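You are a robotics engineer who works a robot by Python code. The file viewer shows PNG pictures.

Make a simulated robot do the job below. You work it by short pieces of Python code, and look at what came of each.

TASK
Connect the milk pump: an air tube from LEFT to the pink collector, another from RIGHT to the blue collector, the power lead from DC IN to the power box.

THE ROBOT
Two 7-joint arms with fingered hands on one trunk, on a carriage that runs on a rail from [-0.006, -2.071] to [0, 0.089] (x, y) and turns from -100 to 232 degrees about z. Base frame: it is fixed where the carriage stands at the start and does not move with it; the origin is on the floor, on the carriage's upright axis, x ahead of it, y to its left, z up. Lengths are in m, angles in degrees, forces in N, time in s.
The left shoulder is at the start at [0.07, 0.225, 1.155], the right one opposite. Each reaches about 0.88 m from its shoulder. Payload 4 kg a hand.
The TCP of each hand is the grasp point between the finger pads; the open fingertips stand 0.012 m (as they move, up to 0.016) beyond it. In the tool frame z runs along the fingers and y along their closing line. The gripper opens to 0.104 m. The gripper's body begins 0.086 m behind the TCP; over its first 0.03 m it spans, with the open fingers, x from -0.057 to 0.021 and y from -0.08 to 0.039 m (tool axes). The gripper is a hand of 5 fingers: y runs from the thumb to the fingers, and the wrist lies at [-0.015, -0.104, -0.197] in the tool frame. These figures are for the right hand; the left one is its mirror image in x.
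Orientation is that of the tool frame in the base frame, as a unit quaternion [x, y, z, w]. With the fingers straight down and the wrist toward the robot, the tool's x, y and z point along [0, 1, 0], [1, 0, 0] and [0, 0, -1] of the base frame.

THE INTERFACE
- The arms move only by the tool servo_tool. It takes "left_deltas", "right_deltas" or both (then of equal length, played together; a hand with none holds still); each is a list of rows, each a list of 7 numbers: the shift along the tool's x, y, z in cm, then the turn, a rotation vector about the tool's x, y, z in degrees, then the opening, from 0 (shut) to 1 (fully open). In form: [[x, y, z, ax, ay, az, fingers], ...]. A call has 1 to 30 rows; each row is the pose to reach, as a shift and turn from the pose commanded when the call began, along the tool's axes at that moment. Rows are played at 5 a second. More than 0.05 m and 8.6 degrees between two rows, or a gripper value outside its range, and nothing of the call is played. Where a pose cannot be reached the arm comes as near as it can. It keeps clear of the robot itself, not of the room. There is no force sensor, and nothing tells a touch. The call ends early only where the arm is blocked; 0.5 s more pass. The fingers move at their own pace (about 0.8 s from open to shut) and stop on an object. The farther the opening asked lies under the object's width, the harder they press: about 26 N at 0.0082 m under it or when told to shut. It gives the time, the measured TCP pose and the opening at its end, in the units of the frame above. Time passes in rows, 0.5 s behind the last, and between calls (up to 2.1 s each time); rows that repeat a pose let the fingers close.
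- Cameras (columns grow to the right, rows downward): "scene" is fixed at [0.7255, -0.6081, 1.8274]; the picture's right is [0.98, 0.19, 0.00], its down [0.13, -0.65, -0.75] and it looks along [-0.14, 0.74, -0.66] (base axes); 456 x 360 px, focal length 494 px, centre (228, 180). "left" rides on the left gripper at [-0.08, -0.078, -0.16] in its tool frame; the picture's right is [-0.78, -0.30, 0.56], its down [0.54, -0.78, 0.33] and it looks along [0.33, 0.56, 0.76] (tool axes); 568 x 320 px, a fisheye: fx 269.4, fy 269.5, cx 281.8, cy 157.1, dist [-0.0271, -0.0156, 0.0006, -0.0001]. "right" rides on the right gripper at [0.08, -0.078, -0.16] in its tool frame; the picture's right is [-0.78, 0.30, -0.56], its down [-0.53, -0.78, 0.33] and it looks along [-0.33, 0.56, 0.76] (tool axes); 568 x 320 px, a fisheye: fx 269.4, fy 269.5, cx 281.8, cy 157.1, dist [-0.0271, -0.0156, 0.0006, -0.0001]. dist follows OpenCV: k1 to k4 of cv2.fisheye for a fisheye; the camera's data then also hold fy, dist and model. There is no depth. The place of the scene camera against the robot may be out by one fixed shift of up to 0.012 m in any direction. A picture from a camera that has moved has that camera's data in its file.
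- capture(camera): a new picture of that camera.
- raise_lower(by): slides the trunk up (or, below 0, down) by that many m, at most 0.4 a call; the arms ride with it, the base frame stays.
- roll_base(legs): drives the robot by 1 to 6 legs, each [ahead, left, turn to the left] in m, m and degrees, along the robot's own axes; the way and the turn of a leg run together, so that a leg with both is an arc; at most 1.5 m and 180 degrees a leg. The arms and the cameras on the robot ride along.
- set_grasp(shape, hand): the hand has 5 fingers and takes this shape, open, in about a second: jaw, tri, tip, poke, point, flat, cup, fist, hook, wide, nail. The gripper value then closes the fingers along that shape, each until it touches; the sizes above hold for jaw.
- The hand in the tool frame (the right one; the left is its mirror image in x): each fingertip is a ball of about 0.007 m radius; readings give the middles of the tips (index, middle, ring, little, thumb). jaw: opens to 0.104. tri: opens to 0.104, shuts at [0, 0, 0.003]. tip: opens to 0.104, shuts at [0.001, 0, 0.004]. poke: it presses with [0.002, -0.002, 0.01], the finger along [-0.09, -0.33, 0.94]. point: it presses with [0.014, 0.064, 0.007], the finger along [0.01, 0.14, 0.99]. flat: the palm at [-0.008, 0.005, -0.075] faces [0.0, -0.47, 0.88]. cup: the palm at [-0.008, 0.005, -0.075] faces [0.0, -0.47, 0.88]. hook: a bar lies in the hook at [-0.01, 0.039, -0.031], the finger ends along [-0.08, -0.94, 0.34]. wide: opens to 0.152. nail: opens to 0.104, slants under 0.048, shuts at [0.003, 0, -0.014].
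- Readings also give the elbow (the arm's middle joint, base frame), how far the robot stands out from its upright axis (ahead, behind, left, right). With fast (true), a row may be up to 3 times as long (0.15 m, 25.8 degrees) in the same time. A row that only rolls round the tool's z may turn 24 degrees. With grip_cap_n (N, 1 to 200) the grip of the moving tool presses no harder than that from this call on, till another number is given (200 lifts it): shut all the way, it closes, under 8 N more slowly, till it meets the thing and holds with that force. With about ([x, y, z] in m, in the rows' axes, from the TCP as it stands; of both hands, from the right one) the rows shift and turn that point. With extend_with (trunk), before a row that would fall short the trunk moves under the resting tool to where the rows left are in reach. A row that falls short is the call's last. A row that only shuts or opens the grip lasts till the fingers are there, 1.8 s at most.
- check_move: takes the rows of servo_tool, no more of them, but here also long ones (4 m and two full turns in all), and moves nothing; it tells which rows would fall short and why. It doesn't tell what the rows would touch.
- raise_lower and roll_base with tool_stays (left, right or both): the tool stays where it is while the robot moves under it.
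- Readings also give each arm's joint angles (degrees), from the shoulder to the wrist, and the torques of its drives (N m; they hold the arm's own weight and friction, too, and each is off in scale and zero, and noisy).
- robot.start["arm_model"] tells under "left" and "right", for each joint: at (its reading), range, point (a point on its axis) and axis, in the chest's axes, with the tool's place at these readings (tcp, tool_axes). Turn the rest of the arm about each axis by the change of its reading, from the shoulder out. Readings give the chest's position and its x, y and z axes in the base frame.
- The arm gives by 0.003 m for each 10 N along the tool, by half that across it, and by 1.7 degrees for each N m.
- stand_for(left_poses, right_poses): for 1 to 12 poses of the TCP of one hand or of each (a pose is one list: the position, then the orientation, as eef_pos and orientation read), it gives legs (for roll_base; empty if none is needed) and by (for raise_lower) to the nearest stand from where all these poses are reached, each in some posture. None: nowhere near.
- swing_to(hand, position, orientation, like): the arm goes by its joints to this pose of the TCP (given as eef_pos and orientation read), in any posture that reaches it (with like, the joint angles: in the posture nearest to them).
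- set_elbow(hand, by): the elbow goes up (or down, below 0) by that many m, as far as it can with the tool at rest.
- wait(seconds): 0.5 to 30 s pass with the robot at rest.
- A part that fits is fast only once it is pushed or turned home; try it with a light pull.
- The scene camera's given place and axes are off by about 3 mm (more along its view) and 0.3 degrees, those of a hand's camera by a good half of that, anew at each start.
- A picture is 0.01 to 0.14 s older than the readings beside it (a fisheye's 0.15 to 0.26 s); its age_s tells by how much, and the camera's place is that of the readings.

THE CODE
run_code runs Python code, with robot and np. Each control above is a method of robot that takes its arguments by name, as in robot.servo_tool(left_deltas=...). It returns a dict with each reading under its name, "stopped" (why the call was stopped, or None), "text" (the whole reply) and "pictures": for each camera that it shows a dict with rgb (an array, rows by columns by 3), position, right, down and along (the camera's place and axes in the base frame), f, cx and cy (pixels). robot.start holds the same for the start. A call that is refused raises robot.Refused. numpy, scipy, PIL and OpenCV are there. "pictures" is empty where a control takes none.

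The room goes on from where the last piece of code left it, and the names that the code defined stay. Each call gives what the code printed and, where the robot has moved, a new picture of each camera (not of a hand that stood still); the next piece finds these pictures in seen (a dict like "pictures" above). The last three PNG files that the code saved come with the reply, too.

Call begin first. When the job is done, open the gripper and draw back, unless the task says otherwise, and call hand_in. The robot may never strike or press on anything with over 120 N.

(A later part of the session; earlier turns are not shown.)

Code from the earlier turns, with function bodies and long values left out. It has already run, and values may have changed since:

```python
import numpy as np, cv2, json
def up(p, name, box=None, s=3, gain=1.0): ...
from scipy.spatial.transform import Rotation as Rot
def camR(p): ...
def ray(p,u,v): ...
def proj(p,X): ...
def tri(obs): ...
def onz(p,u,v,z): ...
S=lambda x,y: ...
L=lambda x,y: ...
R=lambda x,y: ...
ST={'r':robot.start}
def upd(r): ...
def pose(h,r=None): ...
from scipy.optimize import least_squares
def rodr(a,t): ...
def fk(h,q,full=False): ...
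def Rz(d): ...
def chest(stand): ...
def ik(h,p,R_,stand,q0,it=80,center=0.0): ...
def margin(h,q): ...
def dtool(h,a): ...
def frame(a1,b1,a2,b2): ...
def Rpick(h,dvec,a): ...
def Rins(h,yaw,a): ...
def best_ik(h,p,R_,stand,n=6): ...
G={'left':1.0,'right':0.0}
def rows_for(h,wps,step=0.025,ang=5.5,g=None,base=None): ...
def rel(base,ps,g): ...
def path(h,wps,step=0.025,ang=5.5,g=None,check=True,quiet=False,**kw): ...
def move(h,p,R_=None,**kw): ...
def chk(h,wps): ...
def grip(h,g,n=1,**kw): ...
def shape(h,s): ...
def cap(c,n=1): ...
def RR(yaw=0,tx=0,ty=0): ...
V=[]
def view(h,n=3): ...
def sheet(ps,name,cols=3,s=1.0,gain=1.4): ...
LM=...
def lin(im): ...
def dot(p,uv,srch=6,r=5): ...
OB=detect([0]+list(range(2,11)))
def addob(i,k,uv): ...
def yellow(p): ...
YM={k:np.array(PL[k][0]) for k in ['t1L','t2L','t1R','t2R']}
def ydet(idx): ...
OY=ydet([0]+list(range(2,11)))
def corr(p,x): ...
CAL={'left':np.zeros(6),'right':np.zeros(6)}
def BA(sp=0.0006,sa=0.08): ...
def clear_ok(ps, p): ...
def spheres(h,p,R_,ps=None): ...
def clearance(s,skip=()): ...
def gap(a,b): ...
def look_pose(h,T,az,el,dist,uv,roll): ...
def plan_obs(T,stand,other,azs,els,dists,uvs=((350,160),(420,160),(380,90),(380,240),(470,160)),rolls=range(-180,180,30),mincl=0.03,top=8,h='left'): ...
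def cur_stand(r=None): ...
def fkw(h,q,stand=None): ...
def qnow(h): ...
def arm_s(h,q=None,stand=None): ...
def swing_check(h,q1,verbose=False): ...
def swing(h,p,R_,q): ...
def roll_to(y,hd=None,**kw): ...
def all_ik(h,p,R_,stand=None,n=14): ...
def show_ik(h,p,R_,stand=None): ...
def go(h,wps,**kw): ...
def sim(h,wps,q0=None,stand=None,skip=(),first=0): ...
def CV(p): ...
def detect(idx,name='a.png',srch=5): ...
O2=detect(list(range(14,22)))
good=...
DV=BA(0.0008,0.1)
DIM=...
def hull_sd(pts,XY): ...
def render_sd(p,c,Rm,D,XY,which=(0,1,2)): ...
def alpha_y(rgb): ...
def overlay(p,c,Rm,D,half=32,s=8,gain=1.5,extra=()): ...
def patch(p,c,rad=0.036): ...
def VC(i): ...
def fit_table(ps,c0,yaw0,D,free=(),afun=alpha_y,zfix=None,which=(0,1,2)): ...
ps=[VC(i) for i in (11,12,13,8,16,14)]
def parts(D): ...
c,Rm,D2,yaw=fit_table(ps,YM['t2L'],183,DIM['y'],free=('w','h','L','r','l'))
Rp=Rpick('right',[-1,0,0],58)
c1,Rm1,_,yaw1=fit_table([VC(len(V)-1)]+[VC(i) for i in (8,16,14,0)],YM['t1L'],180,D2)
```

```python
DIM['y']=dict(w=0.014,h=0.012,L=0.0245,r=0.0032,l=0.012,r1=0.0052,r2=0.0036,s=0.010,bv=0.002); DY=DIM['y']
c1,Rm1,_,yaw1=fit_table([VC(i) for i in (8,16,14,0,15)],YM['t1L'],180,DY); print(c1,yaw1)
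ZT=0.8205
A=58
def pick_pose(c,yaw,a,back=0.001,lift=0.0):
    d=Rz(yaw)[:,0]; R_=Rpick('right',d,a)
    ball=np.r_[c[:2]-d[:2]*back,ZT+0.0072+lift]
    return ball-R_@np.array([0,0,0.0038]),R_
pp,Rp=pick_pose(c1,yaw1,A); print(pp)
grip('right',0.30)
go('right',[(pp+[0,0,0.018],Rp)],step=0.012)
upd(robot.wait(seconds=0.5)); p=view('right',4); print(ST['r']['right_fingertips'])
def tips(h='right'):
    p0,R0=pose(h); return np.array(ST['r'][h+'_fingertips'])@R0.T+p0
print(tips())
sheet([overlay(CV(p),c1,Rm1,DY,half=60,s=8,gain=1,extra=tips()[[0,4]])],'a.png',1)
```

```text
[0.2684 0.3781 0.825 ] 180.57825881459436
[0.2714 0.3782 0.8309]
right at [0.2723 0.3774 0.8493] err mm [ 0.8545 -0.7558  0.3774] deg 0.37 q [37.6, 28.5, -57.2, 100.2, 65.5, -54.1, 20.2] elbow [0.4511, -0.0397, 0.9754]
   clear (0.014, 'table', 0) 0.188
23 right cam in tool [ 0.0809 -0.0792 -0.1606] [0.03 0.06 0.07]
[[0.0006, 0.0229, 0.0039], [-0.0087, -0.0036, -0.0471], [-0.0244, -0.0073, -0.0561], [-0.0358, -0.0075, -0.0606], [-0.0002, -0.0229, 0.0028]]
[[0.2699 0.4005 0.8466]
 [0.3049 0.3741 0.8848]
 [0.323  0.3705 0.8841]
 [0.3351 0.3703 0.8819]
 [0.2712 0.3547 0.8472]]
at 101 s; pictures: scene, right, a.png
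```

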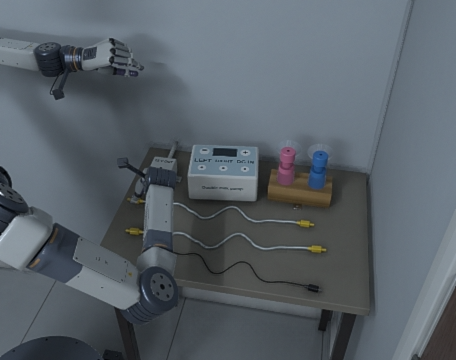

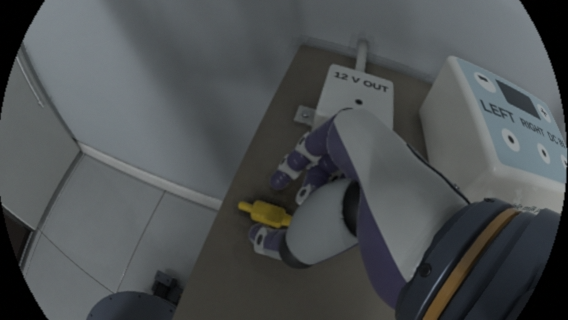

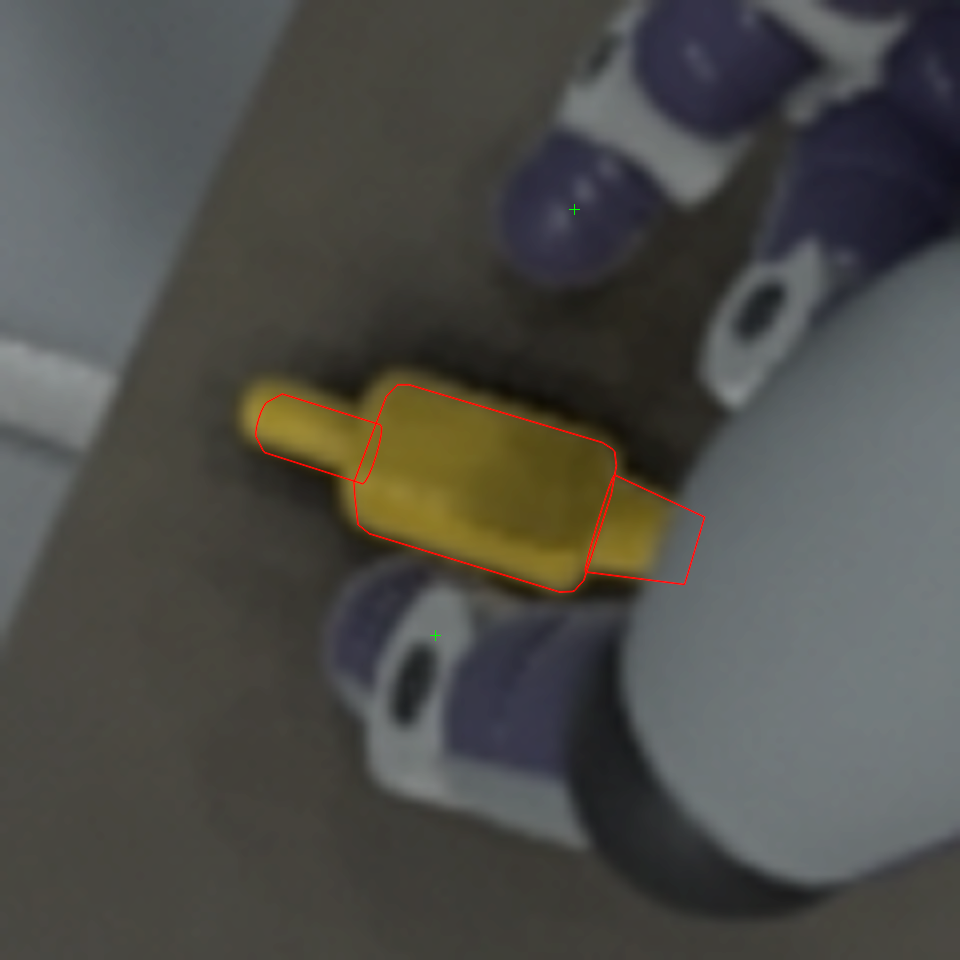

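```python
def nudge(h,d,rot=None,n=None,about=None,hold=0,**kw):
    # relative shift d (base axes, m), optional turn rot (rotvec, base axes, deg) about a base point
    p0,R0=pose(h); d=np.array(d,float); rot=np.zeros(3) if rot is None else np.radians(np.array(rot,float))
    n=n or max(1,int(np.ceil(max(np.linalg.norm(d)/0.006,np.degrees(np.linalg.norm(rot))/3))))
    c=p0 if about is None else np.array(about); ps=[]
    for i in range(1,n+1):
        Q=Rot.from_rotvec(rot*i/n).as_matrix(); ps.append((c+Q@(p0-c)+d*i/n,Q@R0))
    ps+=[ps[-1]]*hold
    r=upd(robot.servo_tool(**{h+'_deltas':rel((p0,R0),ps,G[h])},**kw)); return r
def rd(h='right'):
    r=ST['r']; print(h,r[h+'_eef_pos'],'w',r[h+'_width'],'tips',r[h+'_fingertips'][0],r[h+'_fingertips'][4],'tq',r[h+'_joint torques'])
rd()
nudge('right',[-0.0015,0.0008,-0.012]); rd()
nudge('right',[0,0,-0.004]); rd()
nudge('right',[0,0,-0.0025]); rd()
p=cap('right',3); up(p,'a.png',(220,150,340,270),8,1.6)
```

```text
right [0.2725, 0.3776, 0.8496] w 0.0293 tips [0.0006, 0.0229, 0.0039] [-0.0002, -0.0229, 0.0028] tq [12.18, 1.12, 5.77, 5.19, 0.2, 0.82, 0.14]
right [0.2704, 0.3765, 0.8387] w 0.0293 tips [0.0006, 0.0229, 0.0039] [-0.0002, -0.0229, 0.0028] tq [11.17, 0.68, 4.95, 4.79, 0.13, 0.95, 0.31]
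right [0.2715, 0.3781, 0.834] w 0.0293 tips [0.0006, 0.0229, 0.0039] [-0.0002, -0.0229, 0.0028] tq [11.41, 0.19, 5.37, 5.1, 0.26, 0.9, 0.14]
right [0.2712, 0.3764, 0.8332] w 0.0297 tips [0.0006, 0.0229, 0.0039] [-0.0002, -0.0229, 0.0028] tq [11.21, 0.24, 4.64, 4.0, 0.16, 0.66, 0.15]
at 103 s; pictures: scene, right, a.png
```

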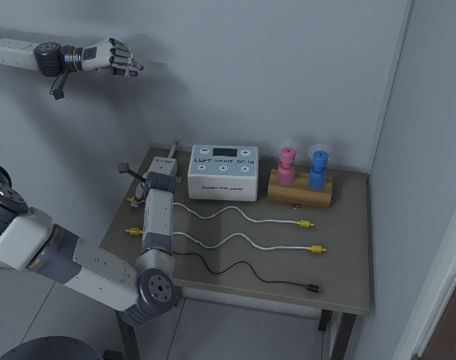

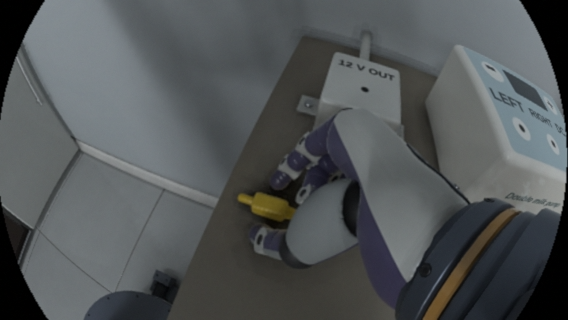

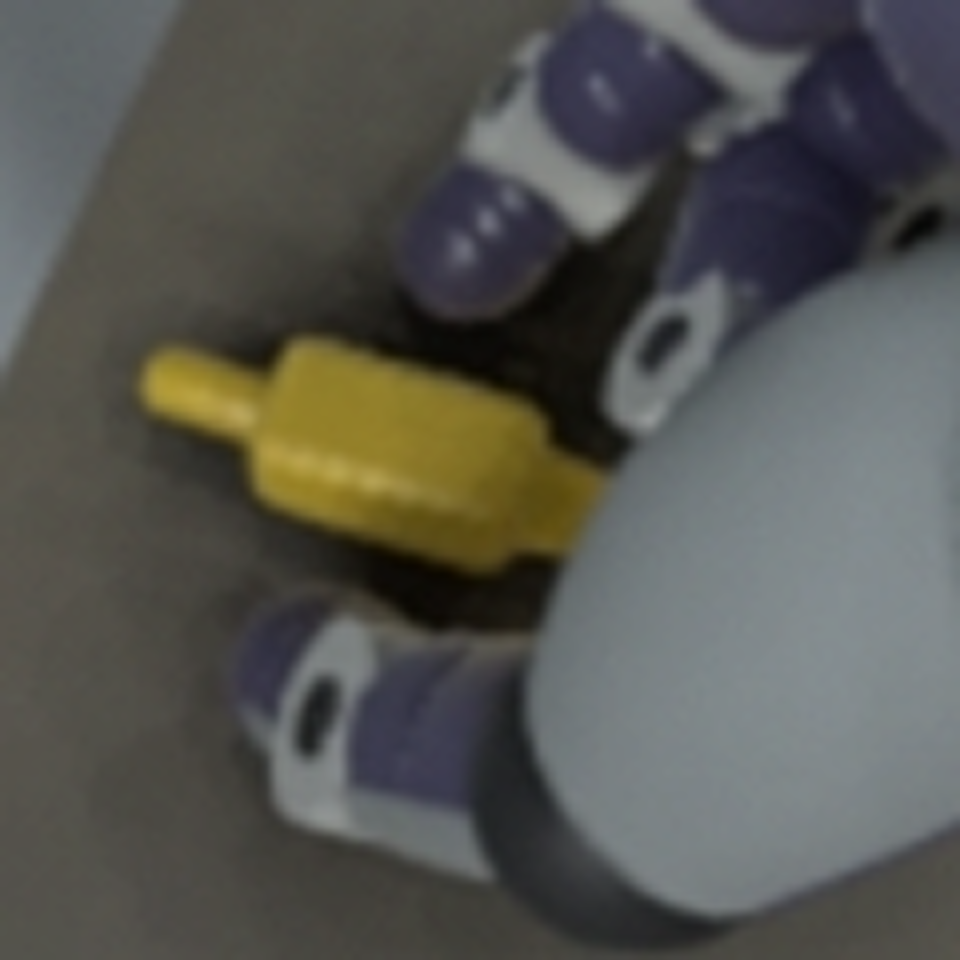

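```python
nudge('right',[0,0.0008,0.0006]); rd()
grip('right',0.19); rd()
grip('right',0.0,2,grip_cap_n=18); rd()
p=cap('right',3); up(p,'a.png',(220,150,340,270),8,1.6)
```

```text
right [0.2715, 0.3769, 0.8324] w 0.033 tips [-0.0003, 0.0218, 0.0033] [0.0009, -0.0247, 0.0032] tq [11.51, 0.5, 4.96, 3.84, -0.01, 0.54, 0.23]
right [0.2714, 0.3784, 0.832] w 0.018 tips [0.0007, 0.0129, 0.0035] [0.0015, -0.0137, 0.0019] tq [10.71, 1.06, 5.08, 5.08, 0.12, 0.41, 0.24]
right [0.2716, 0.3782, 0.832] w 0.015 tips [0.0008, 0.0123, 0.0028] [0.0011, -0.0134, 0.0024] tq [10.77, 1.53, 4.58, 4.2, 0.17, 0.59, 0.16]
at 106 s; pictures: scene, right, a.png
```

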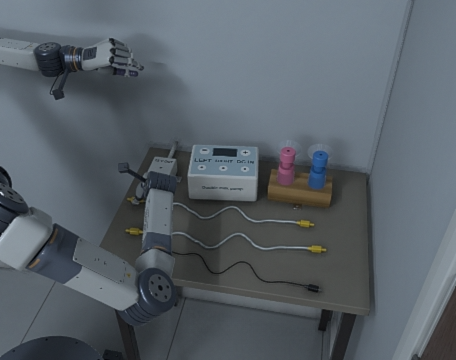

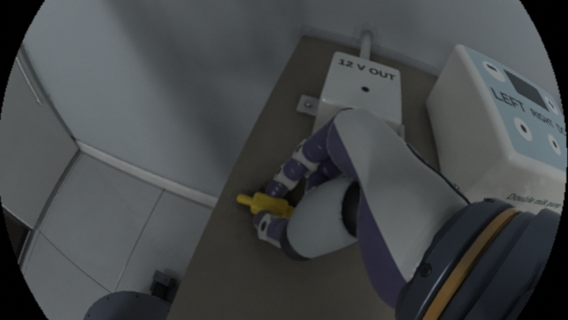

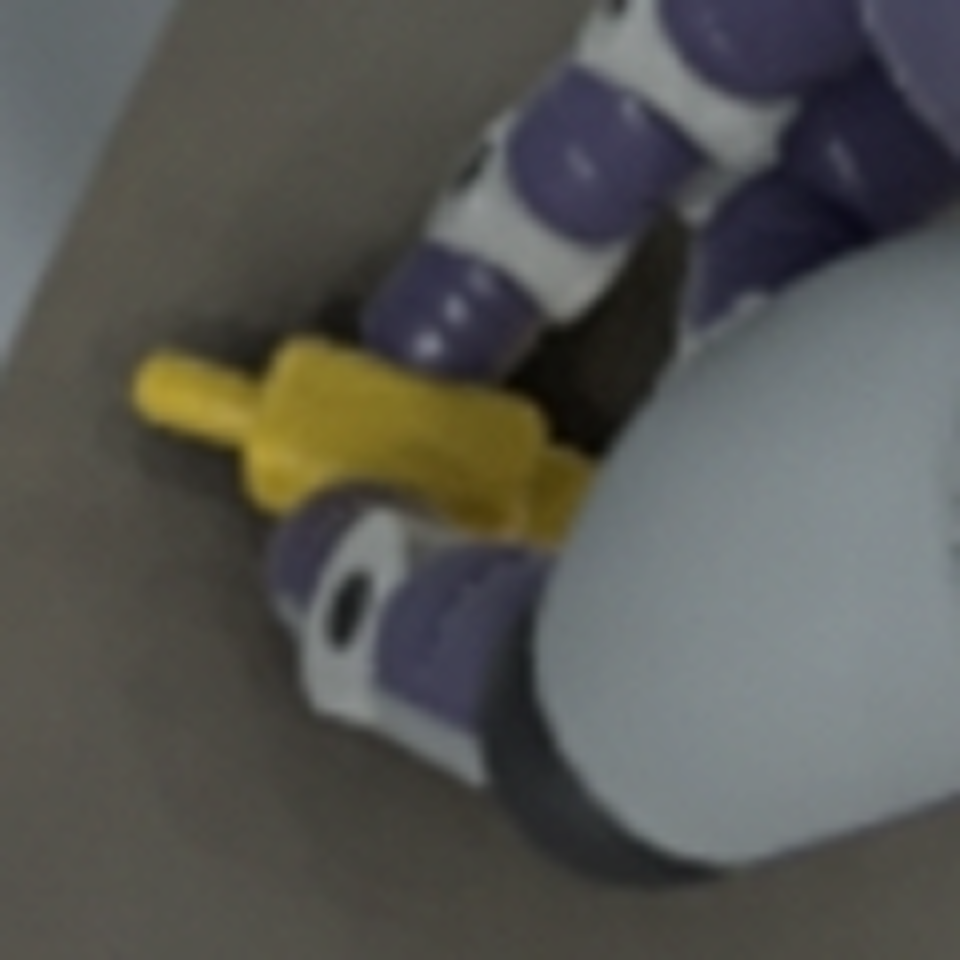

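```python
pg=p
nudge('right',[0.003,0,0.02],n=5); rd()
nudge('right',[0.03,0,0.05],n=8); rd()
p=cap('right',3)
def crop(p,box,s=6): return cv2.resize(p['rgb'][box[1]:box[3],box[0]:box[2]],None,fx=s,fy=s,interpolation=cv2.INTER_CUBIC)
sheet([crop(pg,(220,150,340,270)),crop(p,(220,150,340,270))],'a.png',2,gain=1.6)
```

```text
right [0.2752, 0.3774, 0.853] w 0.0123 tips [0.0013, 0.0127, 0.0035] [-0.0006, -0.0131, 0.0019] tq [12.89, 0.77, 5.77, 4.74, 0.28, 0.8, 0.12]
right [0.3048, 0.3789, 0.9017] w 0.0123 tips [0.0013, 0.0127, 0.0035] [0.0011, -0.013, 0.0026] tq [13.24, 1.6, 5.73, 4.05, 0.25, 0.81, 0.21]
at 110 s; pictures: scene, right, a.png
```

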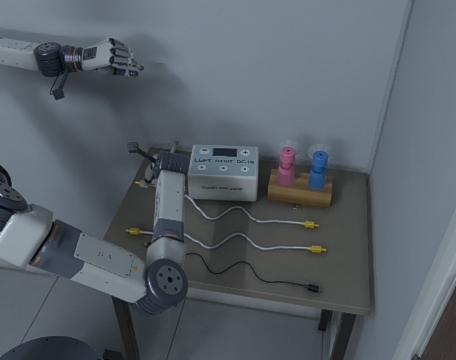

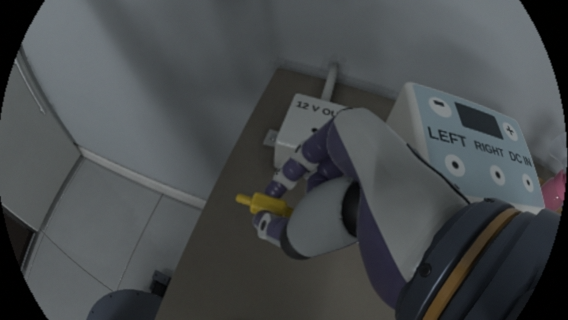

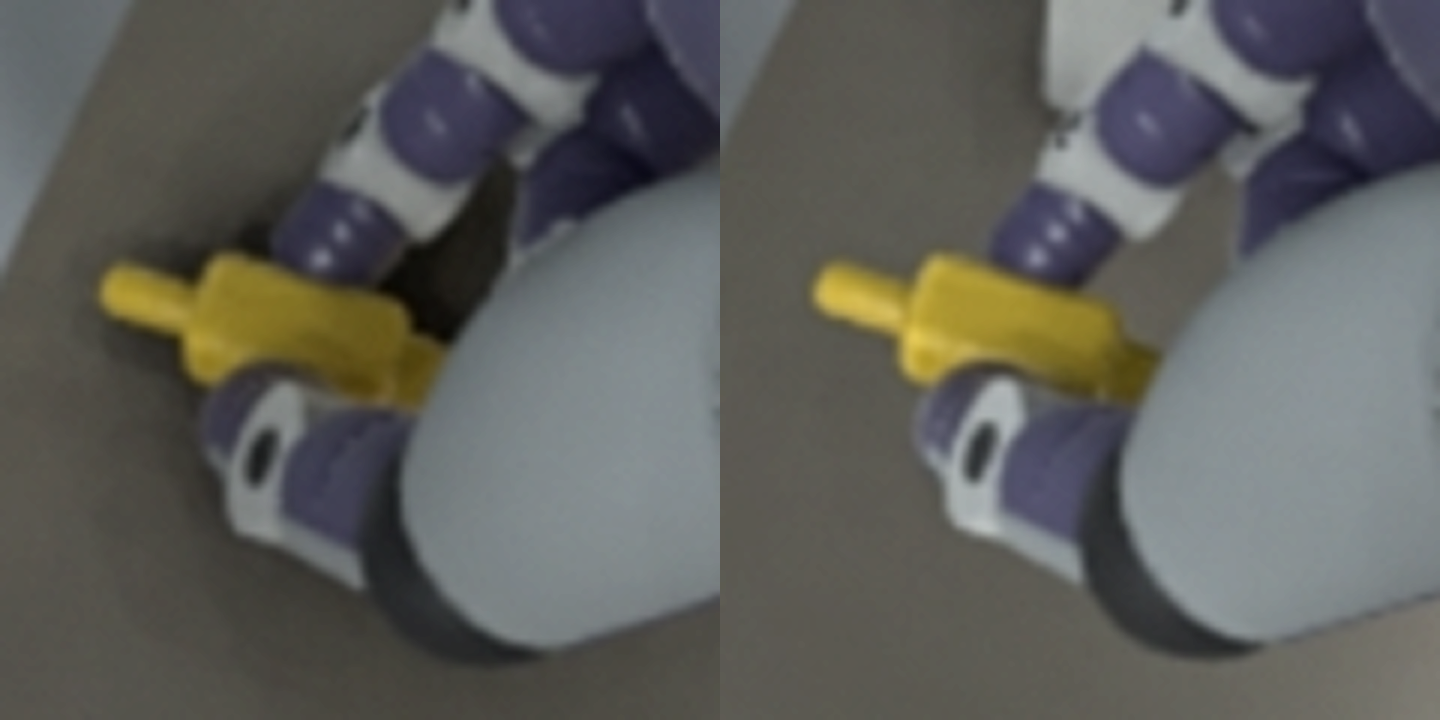

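```python
R1=Rins('right',160,58)
R0=pose('right')[1]
def slerp(Ra,Rb,t): return Ra@Rot.from_rotvec(Rot.from_matrix(Ra.T@Rb).as_rotvec()*t).as_matrix()
wps=[([0.36,0.385,0.975],slerp(R0,R1,0.25)),([0.42,0.42,0.99],slerp(R0,R1,0.7)),(LM['LEFT']+[0,0,0.06],R1)]
w=sim('right',wps)
if w[0]>0.02: go('right',wps,step=0.012,ang=4)
p=cap('right',3); sheet([crop(p,(160,130,340,290))],'a.png',1,gain=1.6)
up(cap('scene',3),'b.png',(80,100,390,330),4,1.5)
```

```text
sim: clear (0.034, 'pump', 1) gap 0.15 margin 39 err 0.0 q [ 51.  37. -56.  95.  85. -38. -95.]
right at [0.4516 0.456  0.9772] err mm [-1.0757  0.6004  0.8494] deg 0.13 q [50.5, 37.1, -54.7, 95.7, 83.4, -38.8, -95.0] elbow [0.507, -0.0476, 1.0463]
   clear (0.039, 'pump', 0) 0.18
at 118 s; pictures: scene, right, a.png, b.png
```

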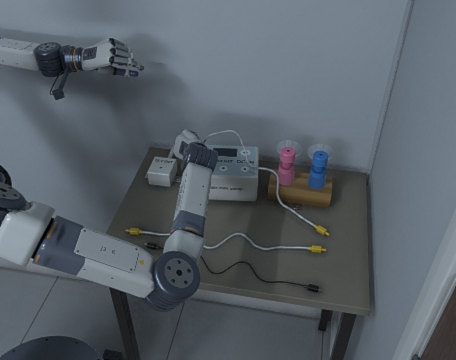

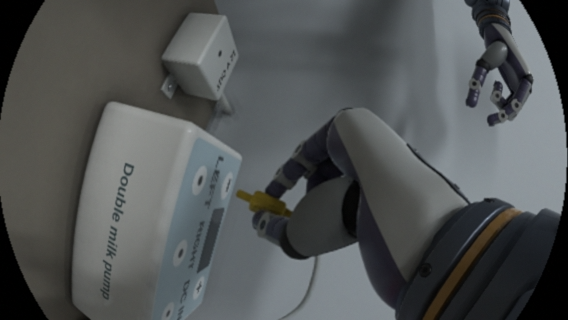

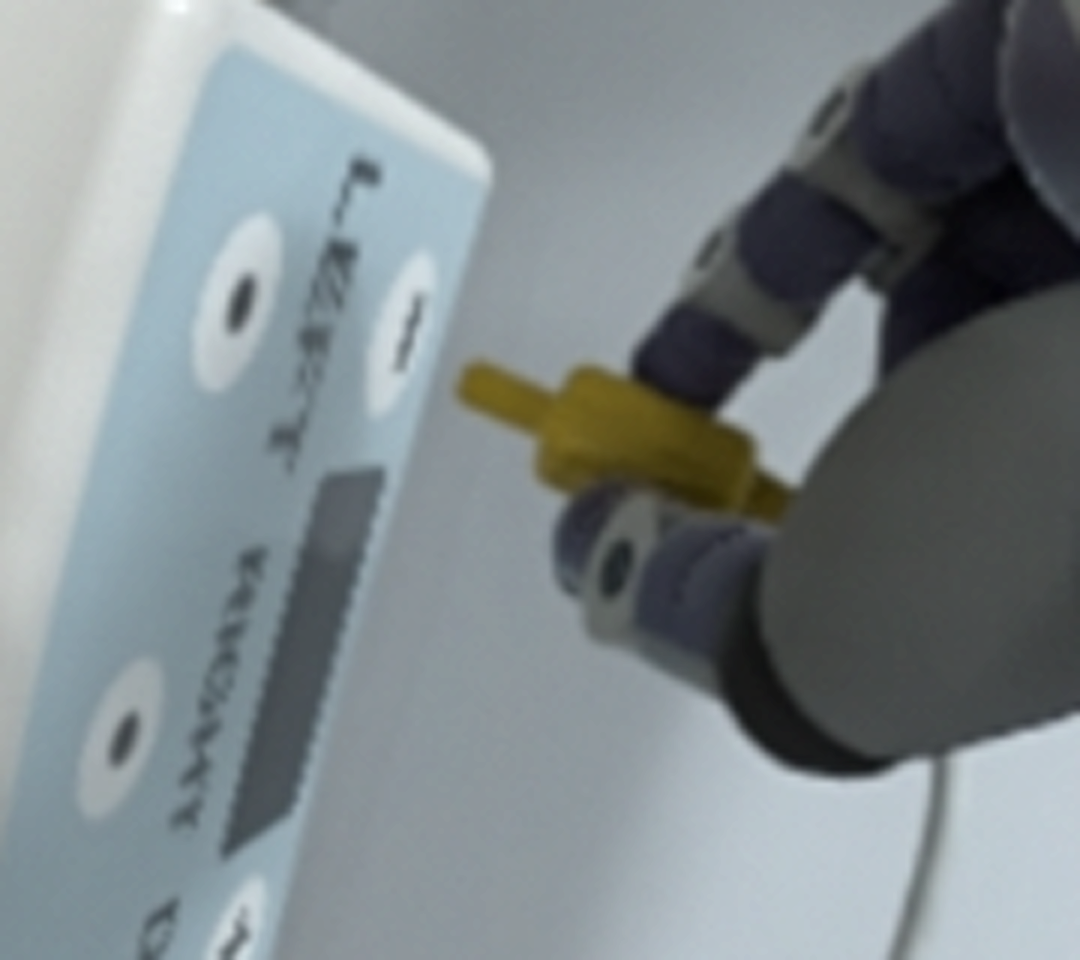

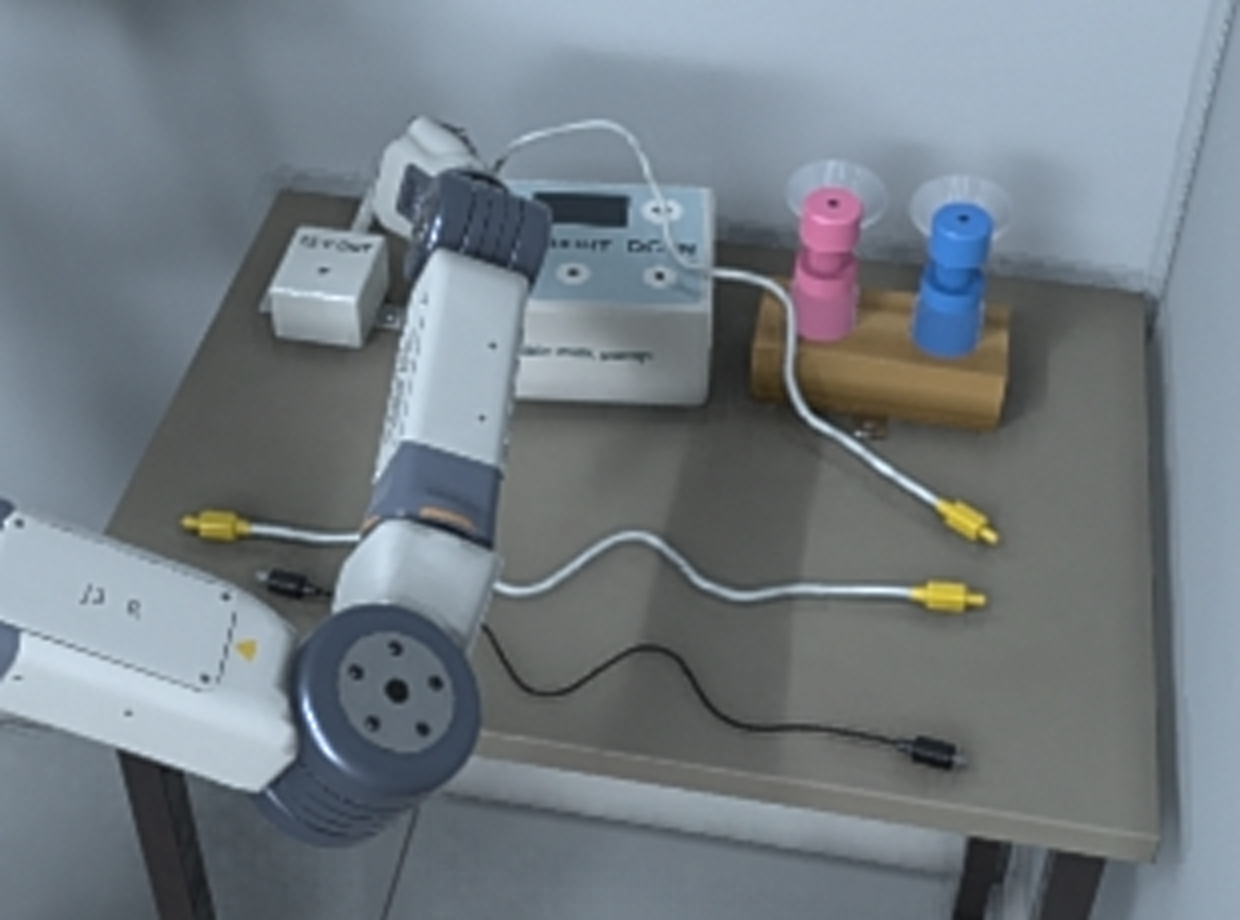

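```python
other=np.vstack([arm_s('right'),arm_s('right')-[0,0,0.045,0]])
res=plan_obs(LM['LEFT']+[0,0,0.012],cur_stand(),other,[165,175],[12,20],[0.18,0.22],uvs=((420,160),(470,160),(450,100),(450,220)),rolls=range(30,121,15),top=12)
```

```text
56 175 20 0.22 (450, 100) 75 (0.042, 'wallY', 4) 0.051 [ 60.  39. -71.  91.  -4.   2.  24.] [0.422 0.551 1.04 ]
56 175 12 0.22 (450, 100) 75 (0.041, 'wallY', 4) 0.057 [ 36.  28. -38.  91. -64.  16.  63.] [0.407 0.552 1.033]
54 175 12 0.22 (450, 100) 90 (0.056, 'wallY', 4) 0.039 [ 49.  38. -61.  94.   3.  10.  -4.] [0.409 0.525 1.054]
53 175 12 0.18 (450, 100) 75 (0.044, 'wallY', 4) 0.036 [ 38.  22. -38.  84. -64.  17.  60.] [0.446 0.549 1.025]
52 175 20 0.18 (450, 100) 75 (0.046, 'wallY', 4) 0.034 [ 52.  29. -57.  84. -78.   9.  87.] [0.46  0.548 1.026]
52 175 20 0.18 (450, 100) 60 (0.033, 'wallY', 1) 0.056 [ 58.  32. -69.  81.  11.   0.  19.] [0.452 0.569 1.001]
51 175 20 0.22 (450, 100) 90 (0.057, 'wallY', 4) 0.033 [ 55.  37. -62.  94. -70.   8.  72.] [0.427 0.524 1.059]
51 175 12 0.18 (450, 100) 60 (0.032, 'wallY', 1) 0.059 [ 32.  12. -22.  80.  93. -26. -98.] [0.442 0.57  0.998]
50 175 20 0.22 (470, 160) 75 (0.03, 'wallY', 4) 0.039 [ 61.  38. -73.  87.  13.  17.  11.] [0.428 0.522 1.056]
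50 175 20 0.22 (450, 100) 60 (0.03, 'wallY', 1) 0.071 [ 57.  39. -69.  89.  10.  -1.  22.] [0.415 0.572 1.014]
at 118 s; pictures: none, as the robot has not moved
```

```python
po,Ro=look_pose('left',LM['LEFT']+[0,0,0.012],178,14,0.21,(450,100),76); print(po)
wps=[(po+[-0.05,-0.01,0.05],Ro),(po,Ro)]
w=sim('left',wps)
if min(w)>0.03:
    go('left',wps[:1]); go('left',wps[1:],step=0.015)
upd(robot.wait(seconds=0.5)); pl=cap('left',4); pr=cap('right',4)
up(pl,'a.png',(330,0,568,220),5,1.7)
```

```text
[0.4158 0.5476 1.0341]
sim: clear (0.054, 'wallY', 6) gap 0.047 margin 17 err 0.0 q [ 45.  35. -54.  93. -41.   3.  49.]
left at [0.3684 0.5393 1.084 ] err mm [ 2.581   1.6774 -0.0973] deg 0.49 q [52.7, 46.7, -62.3, 105.3, -34.9, -4.4, 53.0] elbow [-0.1733, 0.5064, 1.0745]
   clear (0.066, 'wallY', 4) 0.082
left at [0.415  0.5459 1.0334] err mm [-0.819  -1.7226 -0.6973] deg 0.22 q [44.3, 34.3, -53.6, 92.7, -40.4, 3.4, 47.1] elbow [-0.1238, 0.4761, 1.0173]
   clear (0.058, 'wallY', 4) 0.045
at 122 s; pictures: scene, left, a.png
```

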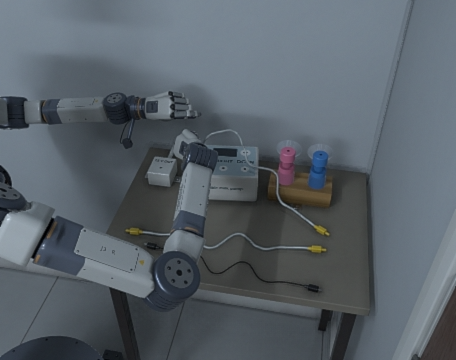

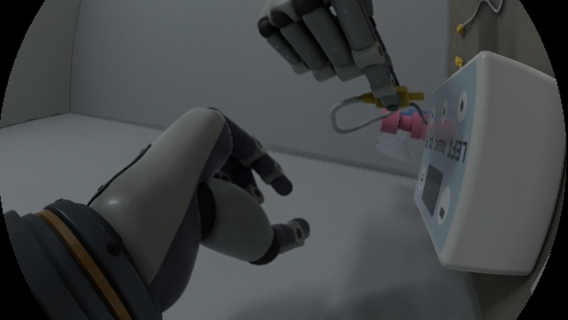

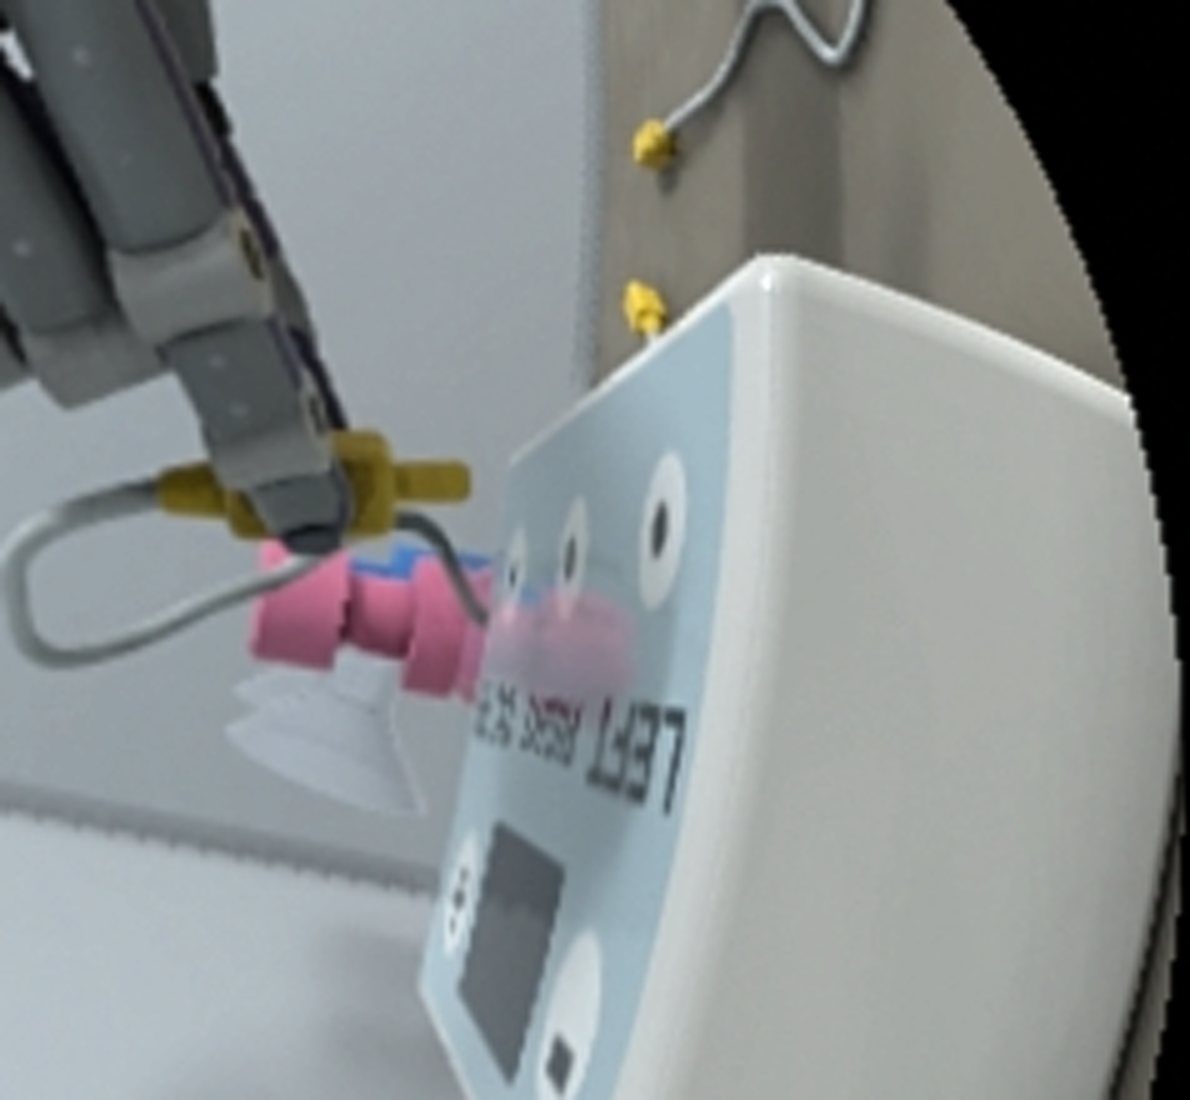

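```python
def sock(p,k,srch=4):
    # centre of the dark dot, for round or flat ellipses
    X=LM[k]; uv=proj(p,X); g=lin(p['rgb']).max(2); a=np.linspace(0,2*np.pi,24,endpoint=False)
    ring=proj(p,X+0.0062*np.stack([np.cos(a),np.sin(a),0*a],1))-uv
    u,v=int(round(uv[0])),int(round(uv[1]))
    if not(14<u<g.shape[1]-14 and 14<v<g.shape[0]-14): return None
    sc=cv2.GaussianBlur(g,(0,0),1.0); w=sc[v-srch:v+srch+1,u-srch:u+srch+1]; j,i=np.unravel_index(w.argmin(),w.shape); c=np.array([u-srch+i,v-srch+j],float)
    yy,xx=np.mgrid[v-14:v+15,u-14:u+15]; pt=g[v-14:v+15,u-14:u+15].ravel(); XY=np.stack([xx.ravel(),yy.ravel()],1)
    for it in range(5):
        sd=hull_sd(ring+c,XY); bg=np.median(pt[(sd>-0.3)&(sd<1.3)]); wt=np.clip(0.8*bg-pt,0,None)*(sd<0.7)
        if wt.sum()<=0: return None
        c=(wt[:,None]*XY).sum(0)/wt.sum()
    return c
def anchor(p,k,uv=None):
    q=CV(p); uv=sock(q,k) if uv is None else np.array(uv)
    o,d=ray(q,*uv); e=(LM[k]-o); e=e-d*(e@d); q['position']=q['position']+e; print('  anchor',p['cam'],k,np.round(uv,2),'shift mm',(e*1000).round(2)); return q
def handmask(p,XY,tool=None,ft=None,pad=0.0):
    p0,R0=tool or pose('right'); ft=np.array(ft or ST['r']['right_fingertips']); m=np.zeros(len(XY),bool)
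    segs=[(ft[0]+[0,0,0.0],np.array([0.002,0.04,-0.045]),0.0095,0.013),(ft[4],np.array([0.004,-0.035,-0.028]),0.0095,0.013),(np.array([0.004,-0.035,-0.045]),np.array([0,-0.03,-0.09]),0.019,0.024)]
    for a,b,r0,r1 in segs:
        for t in np.linspace(0,1,10):
            X=R0@(a+(b-a)*t)+p0; uv=proj(p,X); rp=(r0+(r1-r0)*t+pad)*p['f']/np.linalg.norm(X-p['position']); m|=np.linalg.norm(XY-uv,axis=1)<rp
    return m
def fit_plug(ps,c0,R0,D,afun=alpha_y,show='a.png',extra=(),half=40,s=9,prior=(0.01,25),gain=1.8,masks=None):
    dat=[]
    for j,p in enumerate(ps):
        yy,xx=patch(p,c0,0.034); XY=np.stack([xx,yy],1).astype(float); a=afun(p['rgb'])[yy,xx]
        m=handmask(p,XY,p.get('rtool'),p.get('rft'))
        if masks and masks[j] is not None: m|=masks[j](XY)
        dat.append((p,XY,a,m))
    un=lambda x:(c0+x[:3]/1000,Rot.from_rotvec(np.radians(x[3:])).as_matrix()@R0)
    def f(x,sg):
        c,Rm=un(x); r=[]
        for p,XY,a,m in dat:
            e=1/(1+np.exp(np.clip(render_sd(p,c,Rm,D,XY)/sg,-30,30)))-a; r.append(np.where(m,np.minimum(e,0),e))
        return np.r_[np.concatenate(r),x[:3]/1000/prior[0],x[3:]/prior[1]]
    x=np.zeros(6)
    for sg in (2.0,0.9,0.45): 
        so=least_squares(f,x+1e-3,args=(sg,),max_nfev=25,diff_step=None); x=so.x
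    c,Rm=un(x); tip=c+Rm[:,0]*(D['L']/2+D['l'])
    if show: sheet([overlay(p,c,Rm,D,half=half,s=s,gain=gain,extra=extra) for p in ps],show,len(ps),gain=1)
    return c,Rm,tip
def plug_nominal(a=None):
    a=A if a is None else a
    d=dtool('right',a); Rt=np.array([d,[0,1,0],np.cross(d,[0,1,0])]).T
    return np.array([0.0005,0,0.0035])+d*0.001,Rt
def to_world(ct,Rt): p0,R0=pose('right'); return p0+R0@ct,R0@Rt
def to_tool(c,Rm): p0,R0=pose('right'); return R0.T@(c-p0),R0.T@Rm
def report(c,Rm,tip,k):
    d=Rm[:,0]; ct,Rt=to_tool(c,Rm)
    print('tip - socket mm',((tip-LM[k])*1000).round(2),'lean x,y deg',np.degrees(d[:2]).round(1),'| in tool',(ct*1000).round(1),Rt[:,0].round(3))
AL=anchor(pl,'LEFT'); AR=anchor(pr,'LEFT')
c,Rm,tip=fit_plug([AL,AR],*to_world(*plug_nominal()),DY,extra=[LM['LEFT']]); report(c,Rm,tip,'LEFT')
```

```text
anchor left LEFT [461.37 105.69] shift mm [ 0.12 -0.69  0.47]
  anchor right LEFT [199.75 180.25] shift mm [ 1.65 -0.26 -0.9 ]
tip - socket mm [-0.16 -0.48 32.52] lean x,y deg [-6.7 -9.8] | in tool [ 1.6 -2.3  5.9] [0.935 0.052 0.35 ]
at 122 s; pictures: a.png
```

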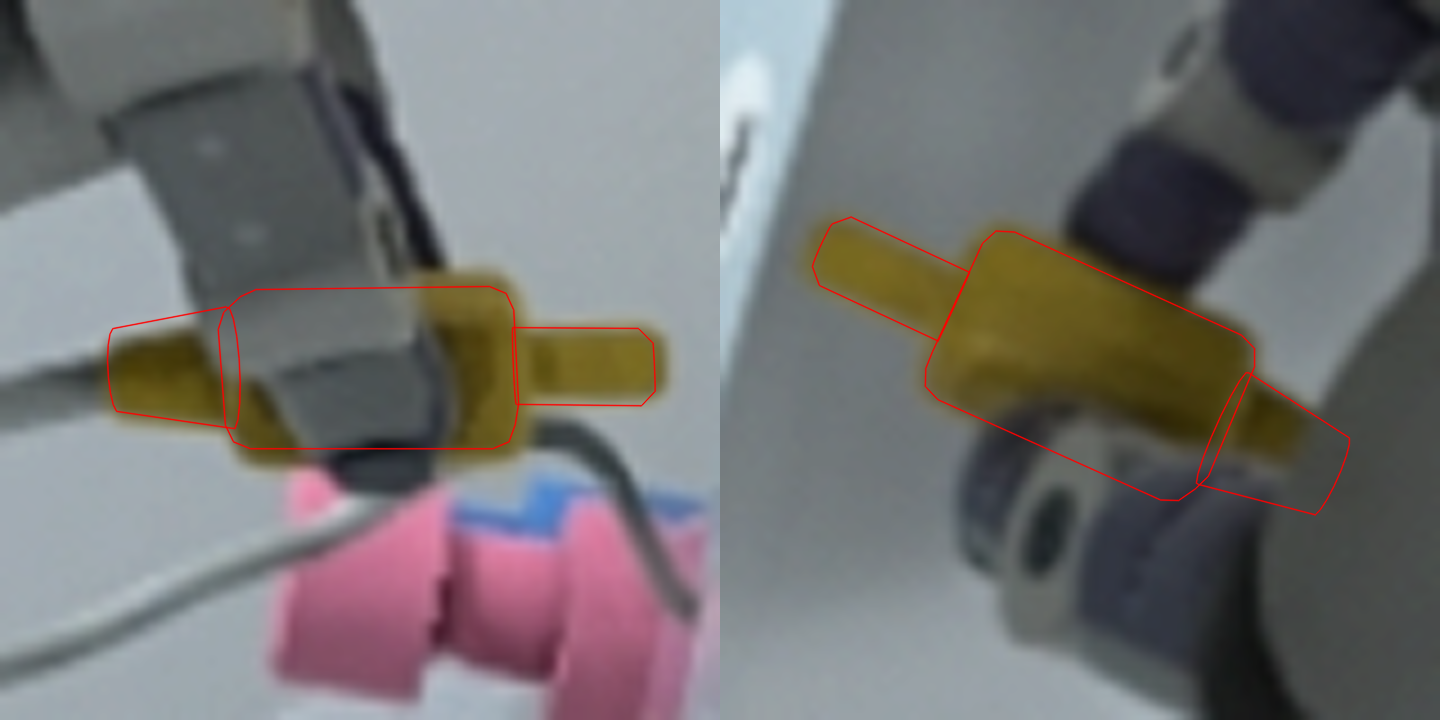

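```python
def alpha_y(rgb):
    a=rgb.astype(np.float32); y=(a[...,0]+a[...,1])/2-a[...,2]; s=y/(a[...,:2].max(2)+8)
    core=((s>0.5)&(a[...,1]>0.6*a[...,0])&(y>12)).astype(np.float32); ce=cv2.erode(core,np.ones((2,2)))*0+cv2.erode(core,cv2.getStructuringElement(cv2.MORPH_CROSS,(3,3)))+0.02*core
    wf=cv2.GaussianBlur(ce,(0,0),1.3); yf=cv2.GaussianBlur(y*ce,(0,0),1.3)/(wf+1e-6)
    near=cv2.dilate(core,cv2.getStructuringElement(cv2.MORPH_ELLIPSE,(5,5))); out=(1-near)*(a[...,1]>0.75*a[...,0])
    yb=np.clip(cv2.GaussianBlur(y*out,(0,0),2.0)/(cv2.GaussianBlur(out,(0,0),2.0)+1e-6),-10,15)
    al=np.clip((y-yb)/np.maximum(yf-yb,10),0,1)*near
    return np.where(cv2.erode(core,np.ones((3,3)))>0,1,al)
ps=[VC(i) for i in (11,12,13,8,16,14)]
c_,Rm_,D2,yaw=fit_table(ps,YM['t2L'],183,DY,free=('w','h','L','r','l','r1','r2','s'))
print(c_,yaw,{k:round(v*1000,2) for k,v in D2.items()})
Dt=dict(DY); Dt.update(w=0.014,h=0.014,r1=0.0046,r2=0.0034,l=0.0125,L=0.0245,r=0.0033)
c,Rm,tip=fit_plug([AL,AR],c,Rm,Dt,extra=[LM['LEFT']]); report(c,Rm,tip,'LEFT'); print(to_tool(c,Rm)[1])
sheet([np.dstack([alpha_y(AL['rgb'])*255]*3)[56:136,350:430].astype(np.uint8),np.dstack([alpha_y(AR['rgb'])*255]*3)[165:245,225:305].astype(np.uint8)],'b.png',2,6,1)
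```

```text
[0.3064 0.2592 0.826 ] 183.07256913542116 {'w': np.float64(14.01), 'h': np.float64(11.62), 'L': np.float64(25.88), 'r': np.float64(3.17), 'l': np.float64(11.44), 'r1': np.float64(5.63), 'r2': np.float64(3.47), 's': np.float64(8.62), 'bv': 2.0}
tip - socket mm [-0.22 -0.54 32.23] lean x,y deg [ -6.4 -10.1] | in tool [ 1.4 -2.1  5.9] [0.936 0.046 0.348]
[[ 0.9362  0.0713 -0.3441]
 [ 0.046   0.946   0.321 ]
 [ 0.3483 -0.3163  0.8824]]
at 122 s; pictures: a.png, b.png
```

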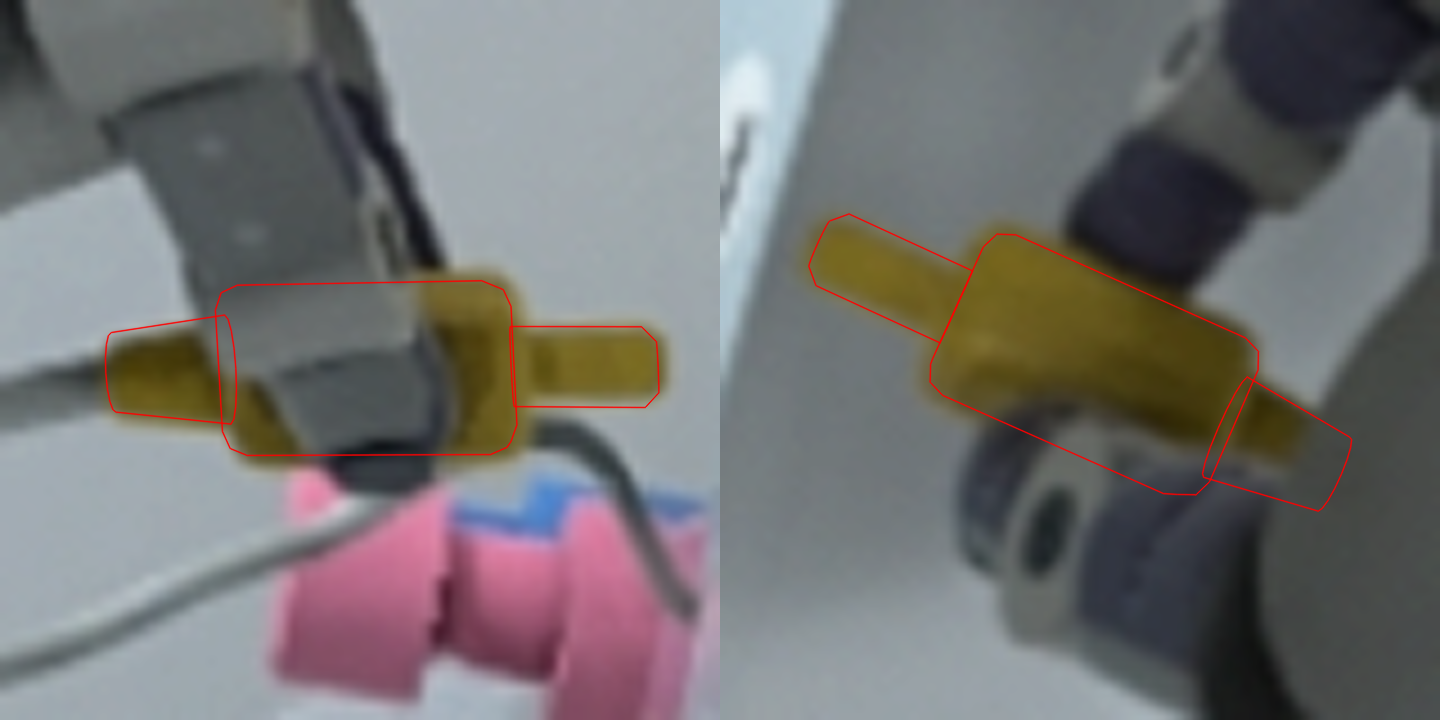

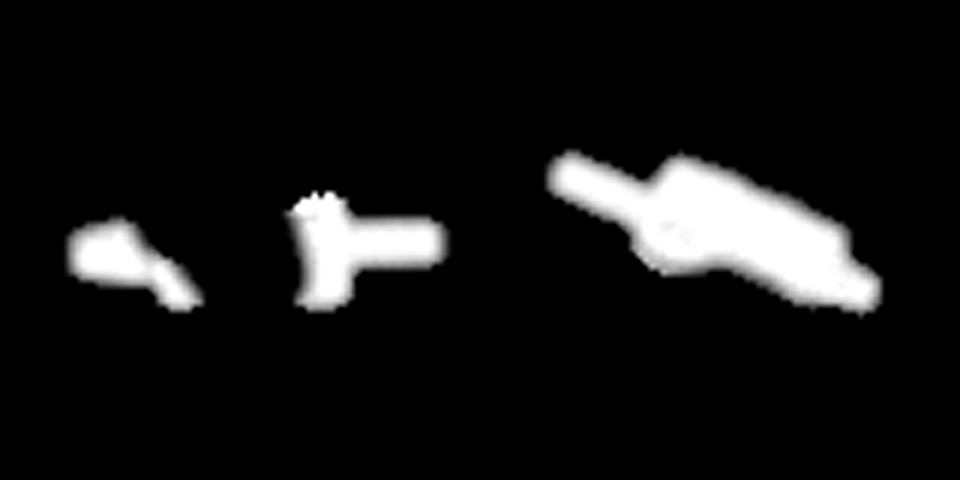

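```python
DY=dict(w=0.014,h=0.0125,L=0.025,r=0.0032,l=0.012,r1=0.0048,r2=0.0035,s=0.010,bv=0.0018)
HOLD={'t':to_tool(c,Rm),'D':DY,'af':alpha_y}
ANC={}
def measure(k,n=3,anchor_left=False,anchor_right=True,show='a.png',**kw):
    pl=cap('left',n); pr=cap('right',n)
    if anchor_left or 'L' not in ANC: ANC['L']=anchor(pl,k)
    AL=dict(ANC['L']); AL['rgb']=pl['rgb']
    AR=anchor(pr,k) if anchor_right else CV(pr)
    c,Rm,tip=fit_plug([AL,AR],*to_world(*HOLD['t']),HOLD['D'],afun=HOLD['af'],extra=[LM[k]],show=show,**kw); report(c,Rm,tip,k)
    HOLD['t']=to_tool(c,Rm); HOLD['last']=(c,Rm,tip,AL,AR); return c,Rm,tip
def align(k,height,c,Rm,tip,turn=True,**kw):
    d=Rm[:,0]; ax=np.cross(d,[0,0,-1]); rot=np.degrees(np.arcsin(np.linalg.norm(ax)))*ax/np.linalg.norm(ax) if turn else None
    sh=LM[k]+[0,0,height]-tip; print('  shift',(sh*1000).round(1),'turn',None if rot is None else rot.round(1))
    return nudge('right',sh,rot,about=tip,hold=1,**kw)
grip('right',0.0,2,grip_cap_n=26); rd()
ANC['L']=AL
c,Rm,tip=measure('LEFT',show=None)
align('LEFT',0.015,c,Rm,tip); rd()
c,Rm,tip=measure('LEFT')
```

```text
right [0.4517, 0.456, 0.9771] w 0.013 tips [0.0013, 0.0112, 0.0027] [0.0013, -0.0119, 0.0021] tq [14.39, 2.54, 7.05, 3.62, 0.31, 1.0, 0.3]
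  anchor right LEFT [199.89 180.22] shift mm [ 1.83 -0.28 -0.97]
tip - socket mm [ 0.18 -0.91 31.78] lean x,y deg [ -4.  -11.3] | in tool [ 2.1 -1.5  6.1] [ 0.939 -0.001  0.344]
  shift [ -0.2   0.9 -16.8] turn [11.4 -4.1  0. ]
right [0.451, 0.4498, 0.9608] w 0.0123 tips [0.0013, 0.0112, 0.0027] [0.0013, -0.0119, 0.0021] tq [12.09, 2.07, 7.07, 3.91, 0.32, 0.85, 0.23]
  anchor right LEFT [225.69 175.37] shift mm [ 8.57  0.5  -3.03]
tip - socket mm [ 8.61 -0.63 14.38] lean x,y deg [1.4 0.3] | in tool [ 2.6 -7.4  9.3] [ 0.937 -0.023  0.35 ]
at 124 s; pictures: scene, right, a.png
```

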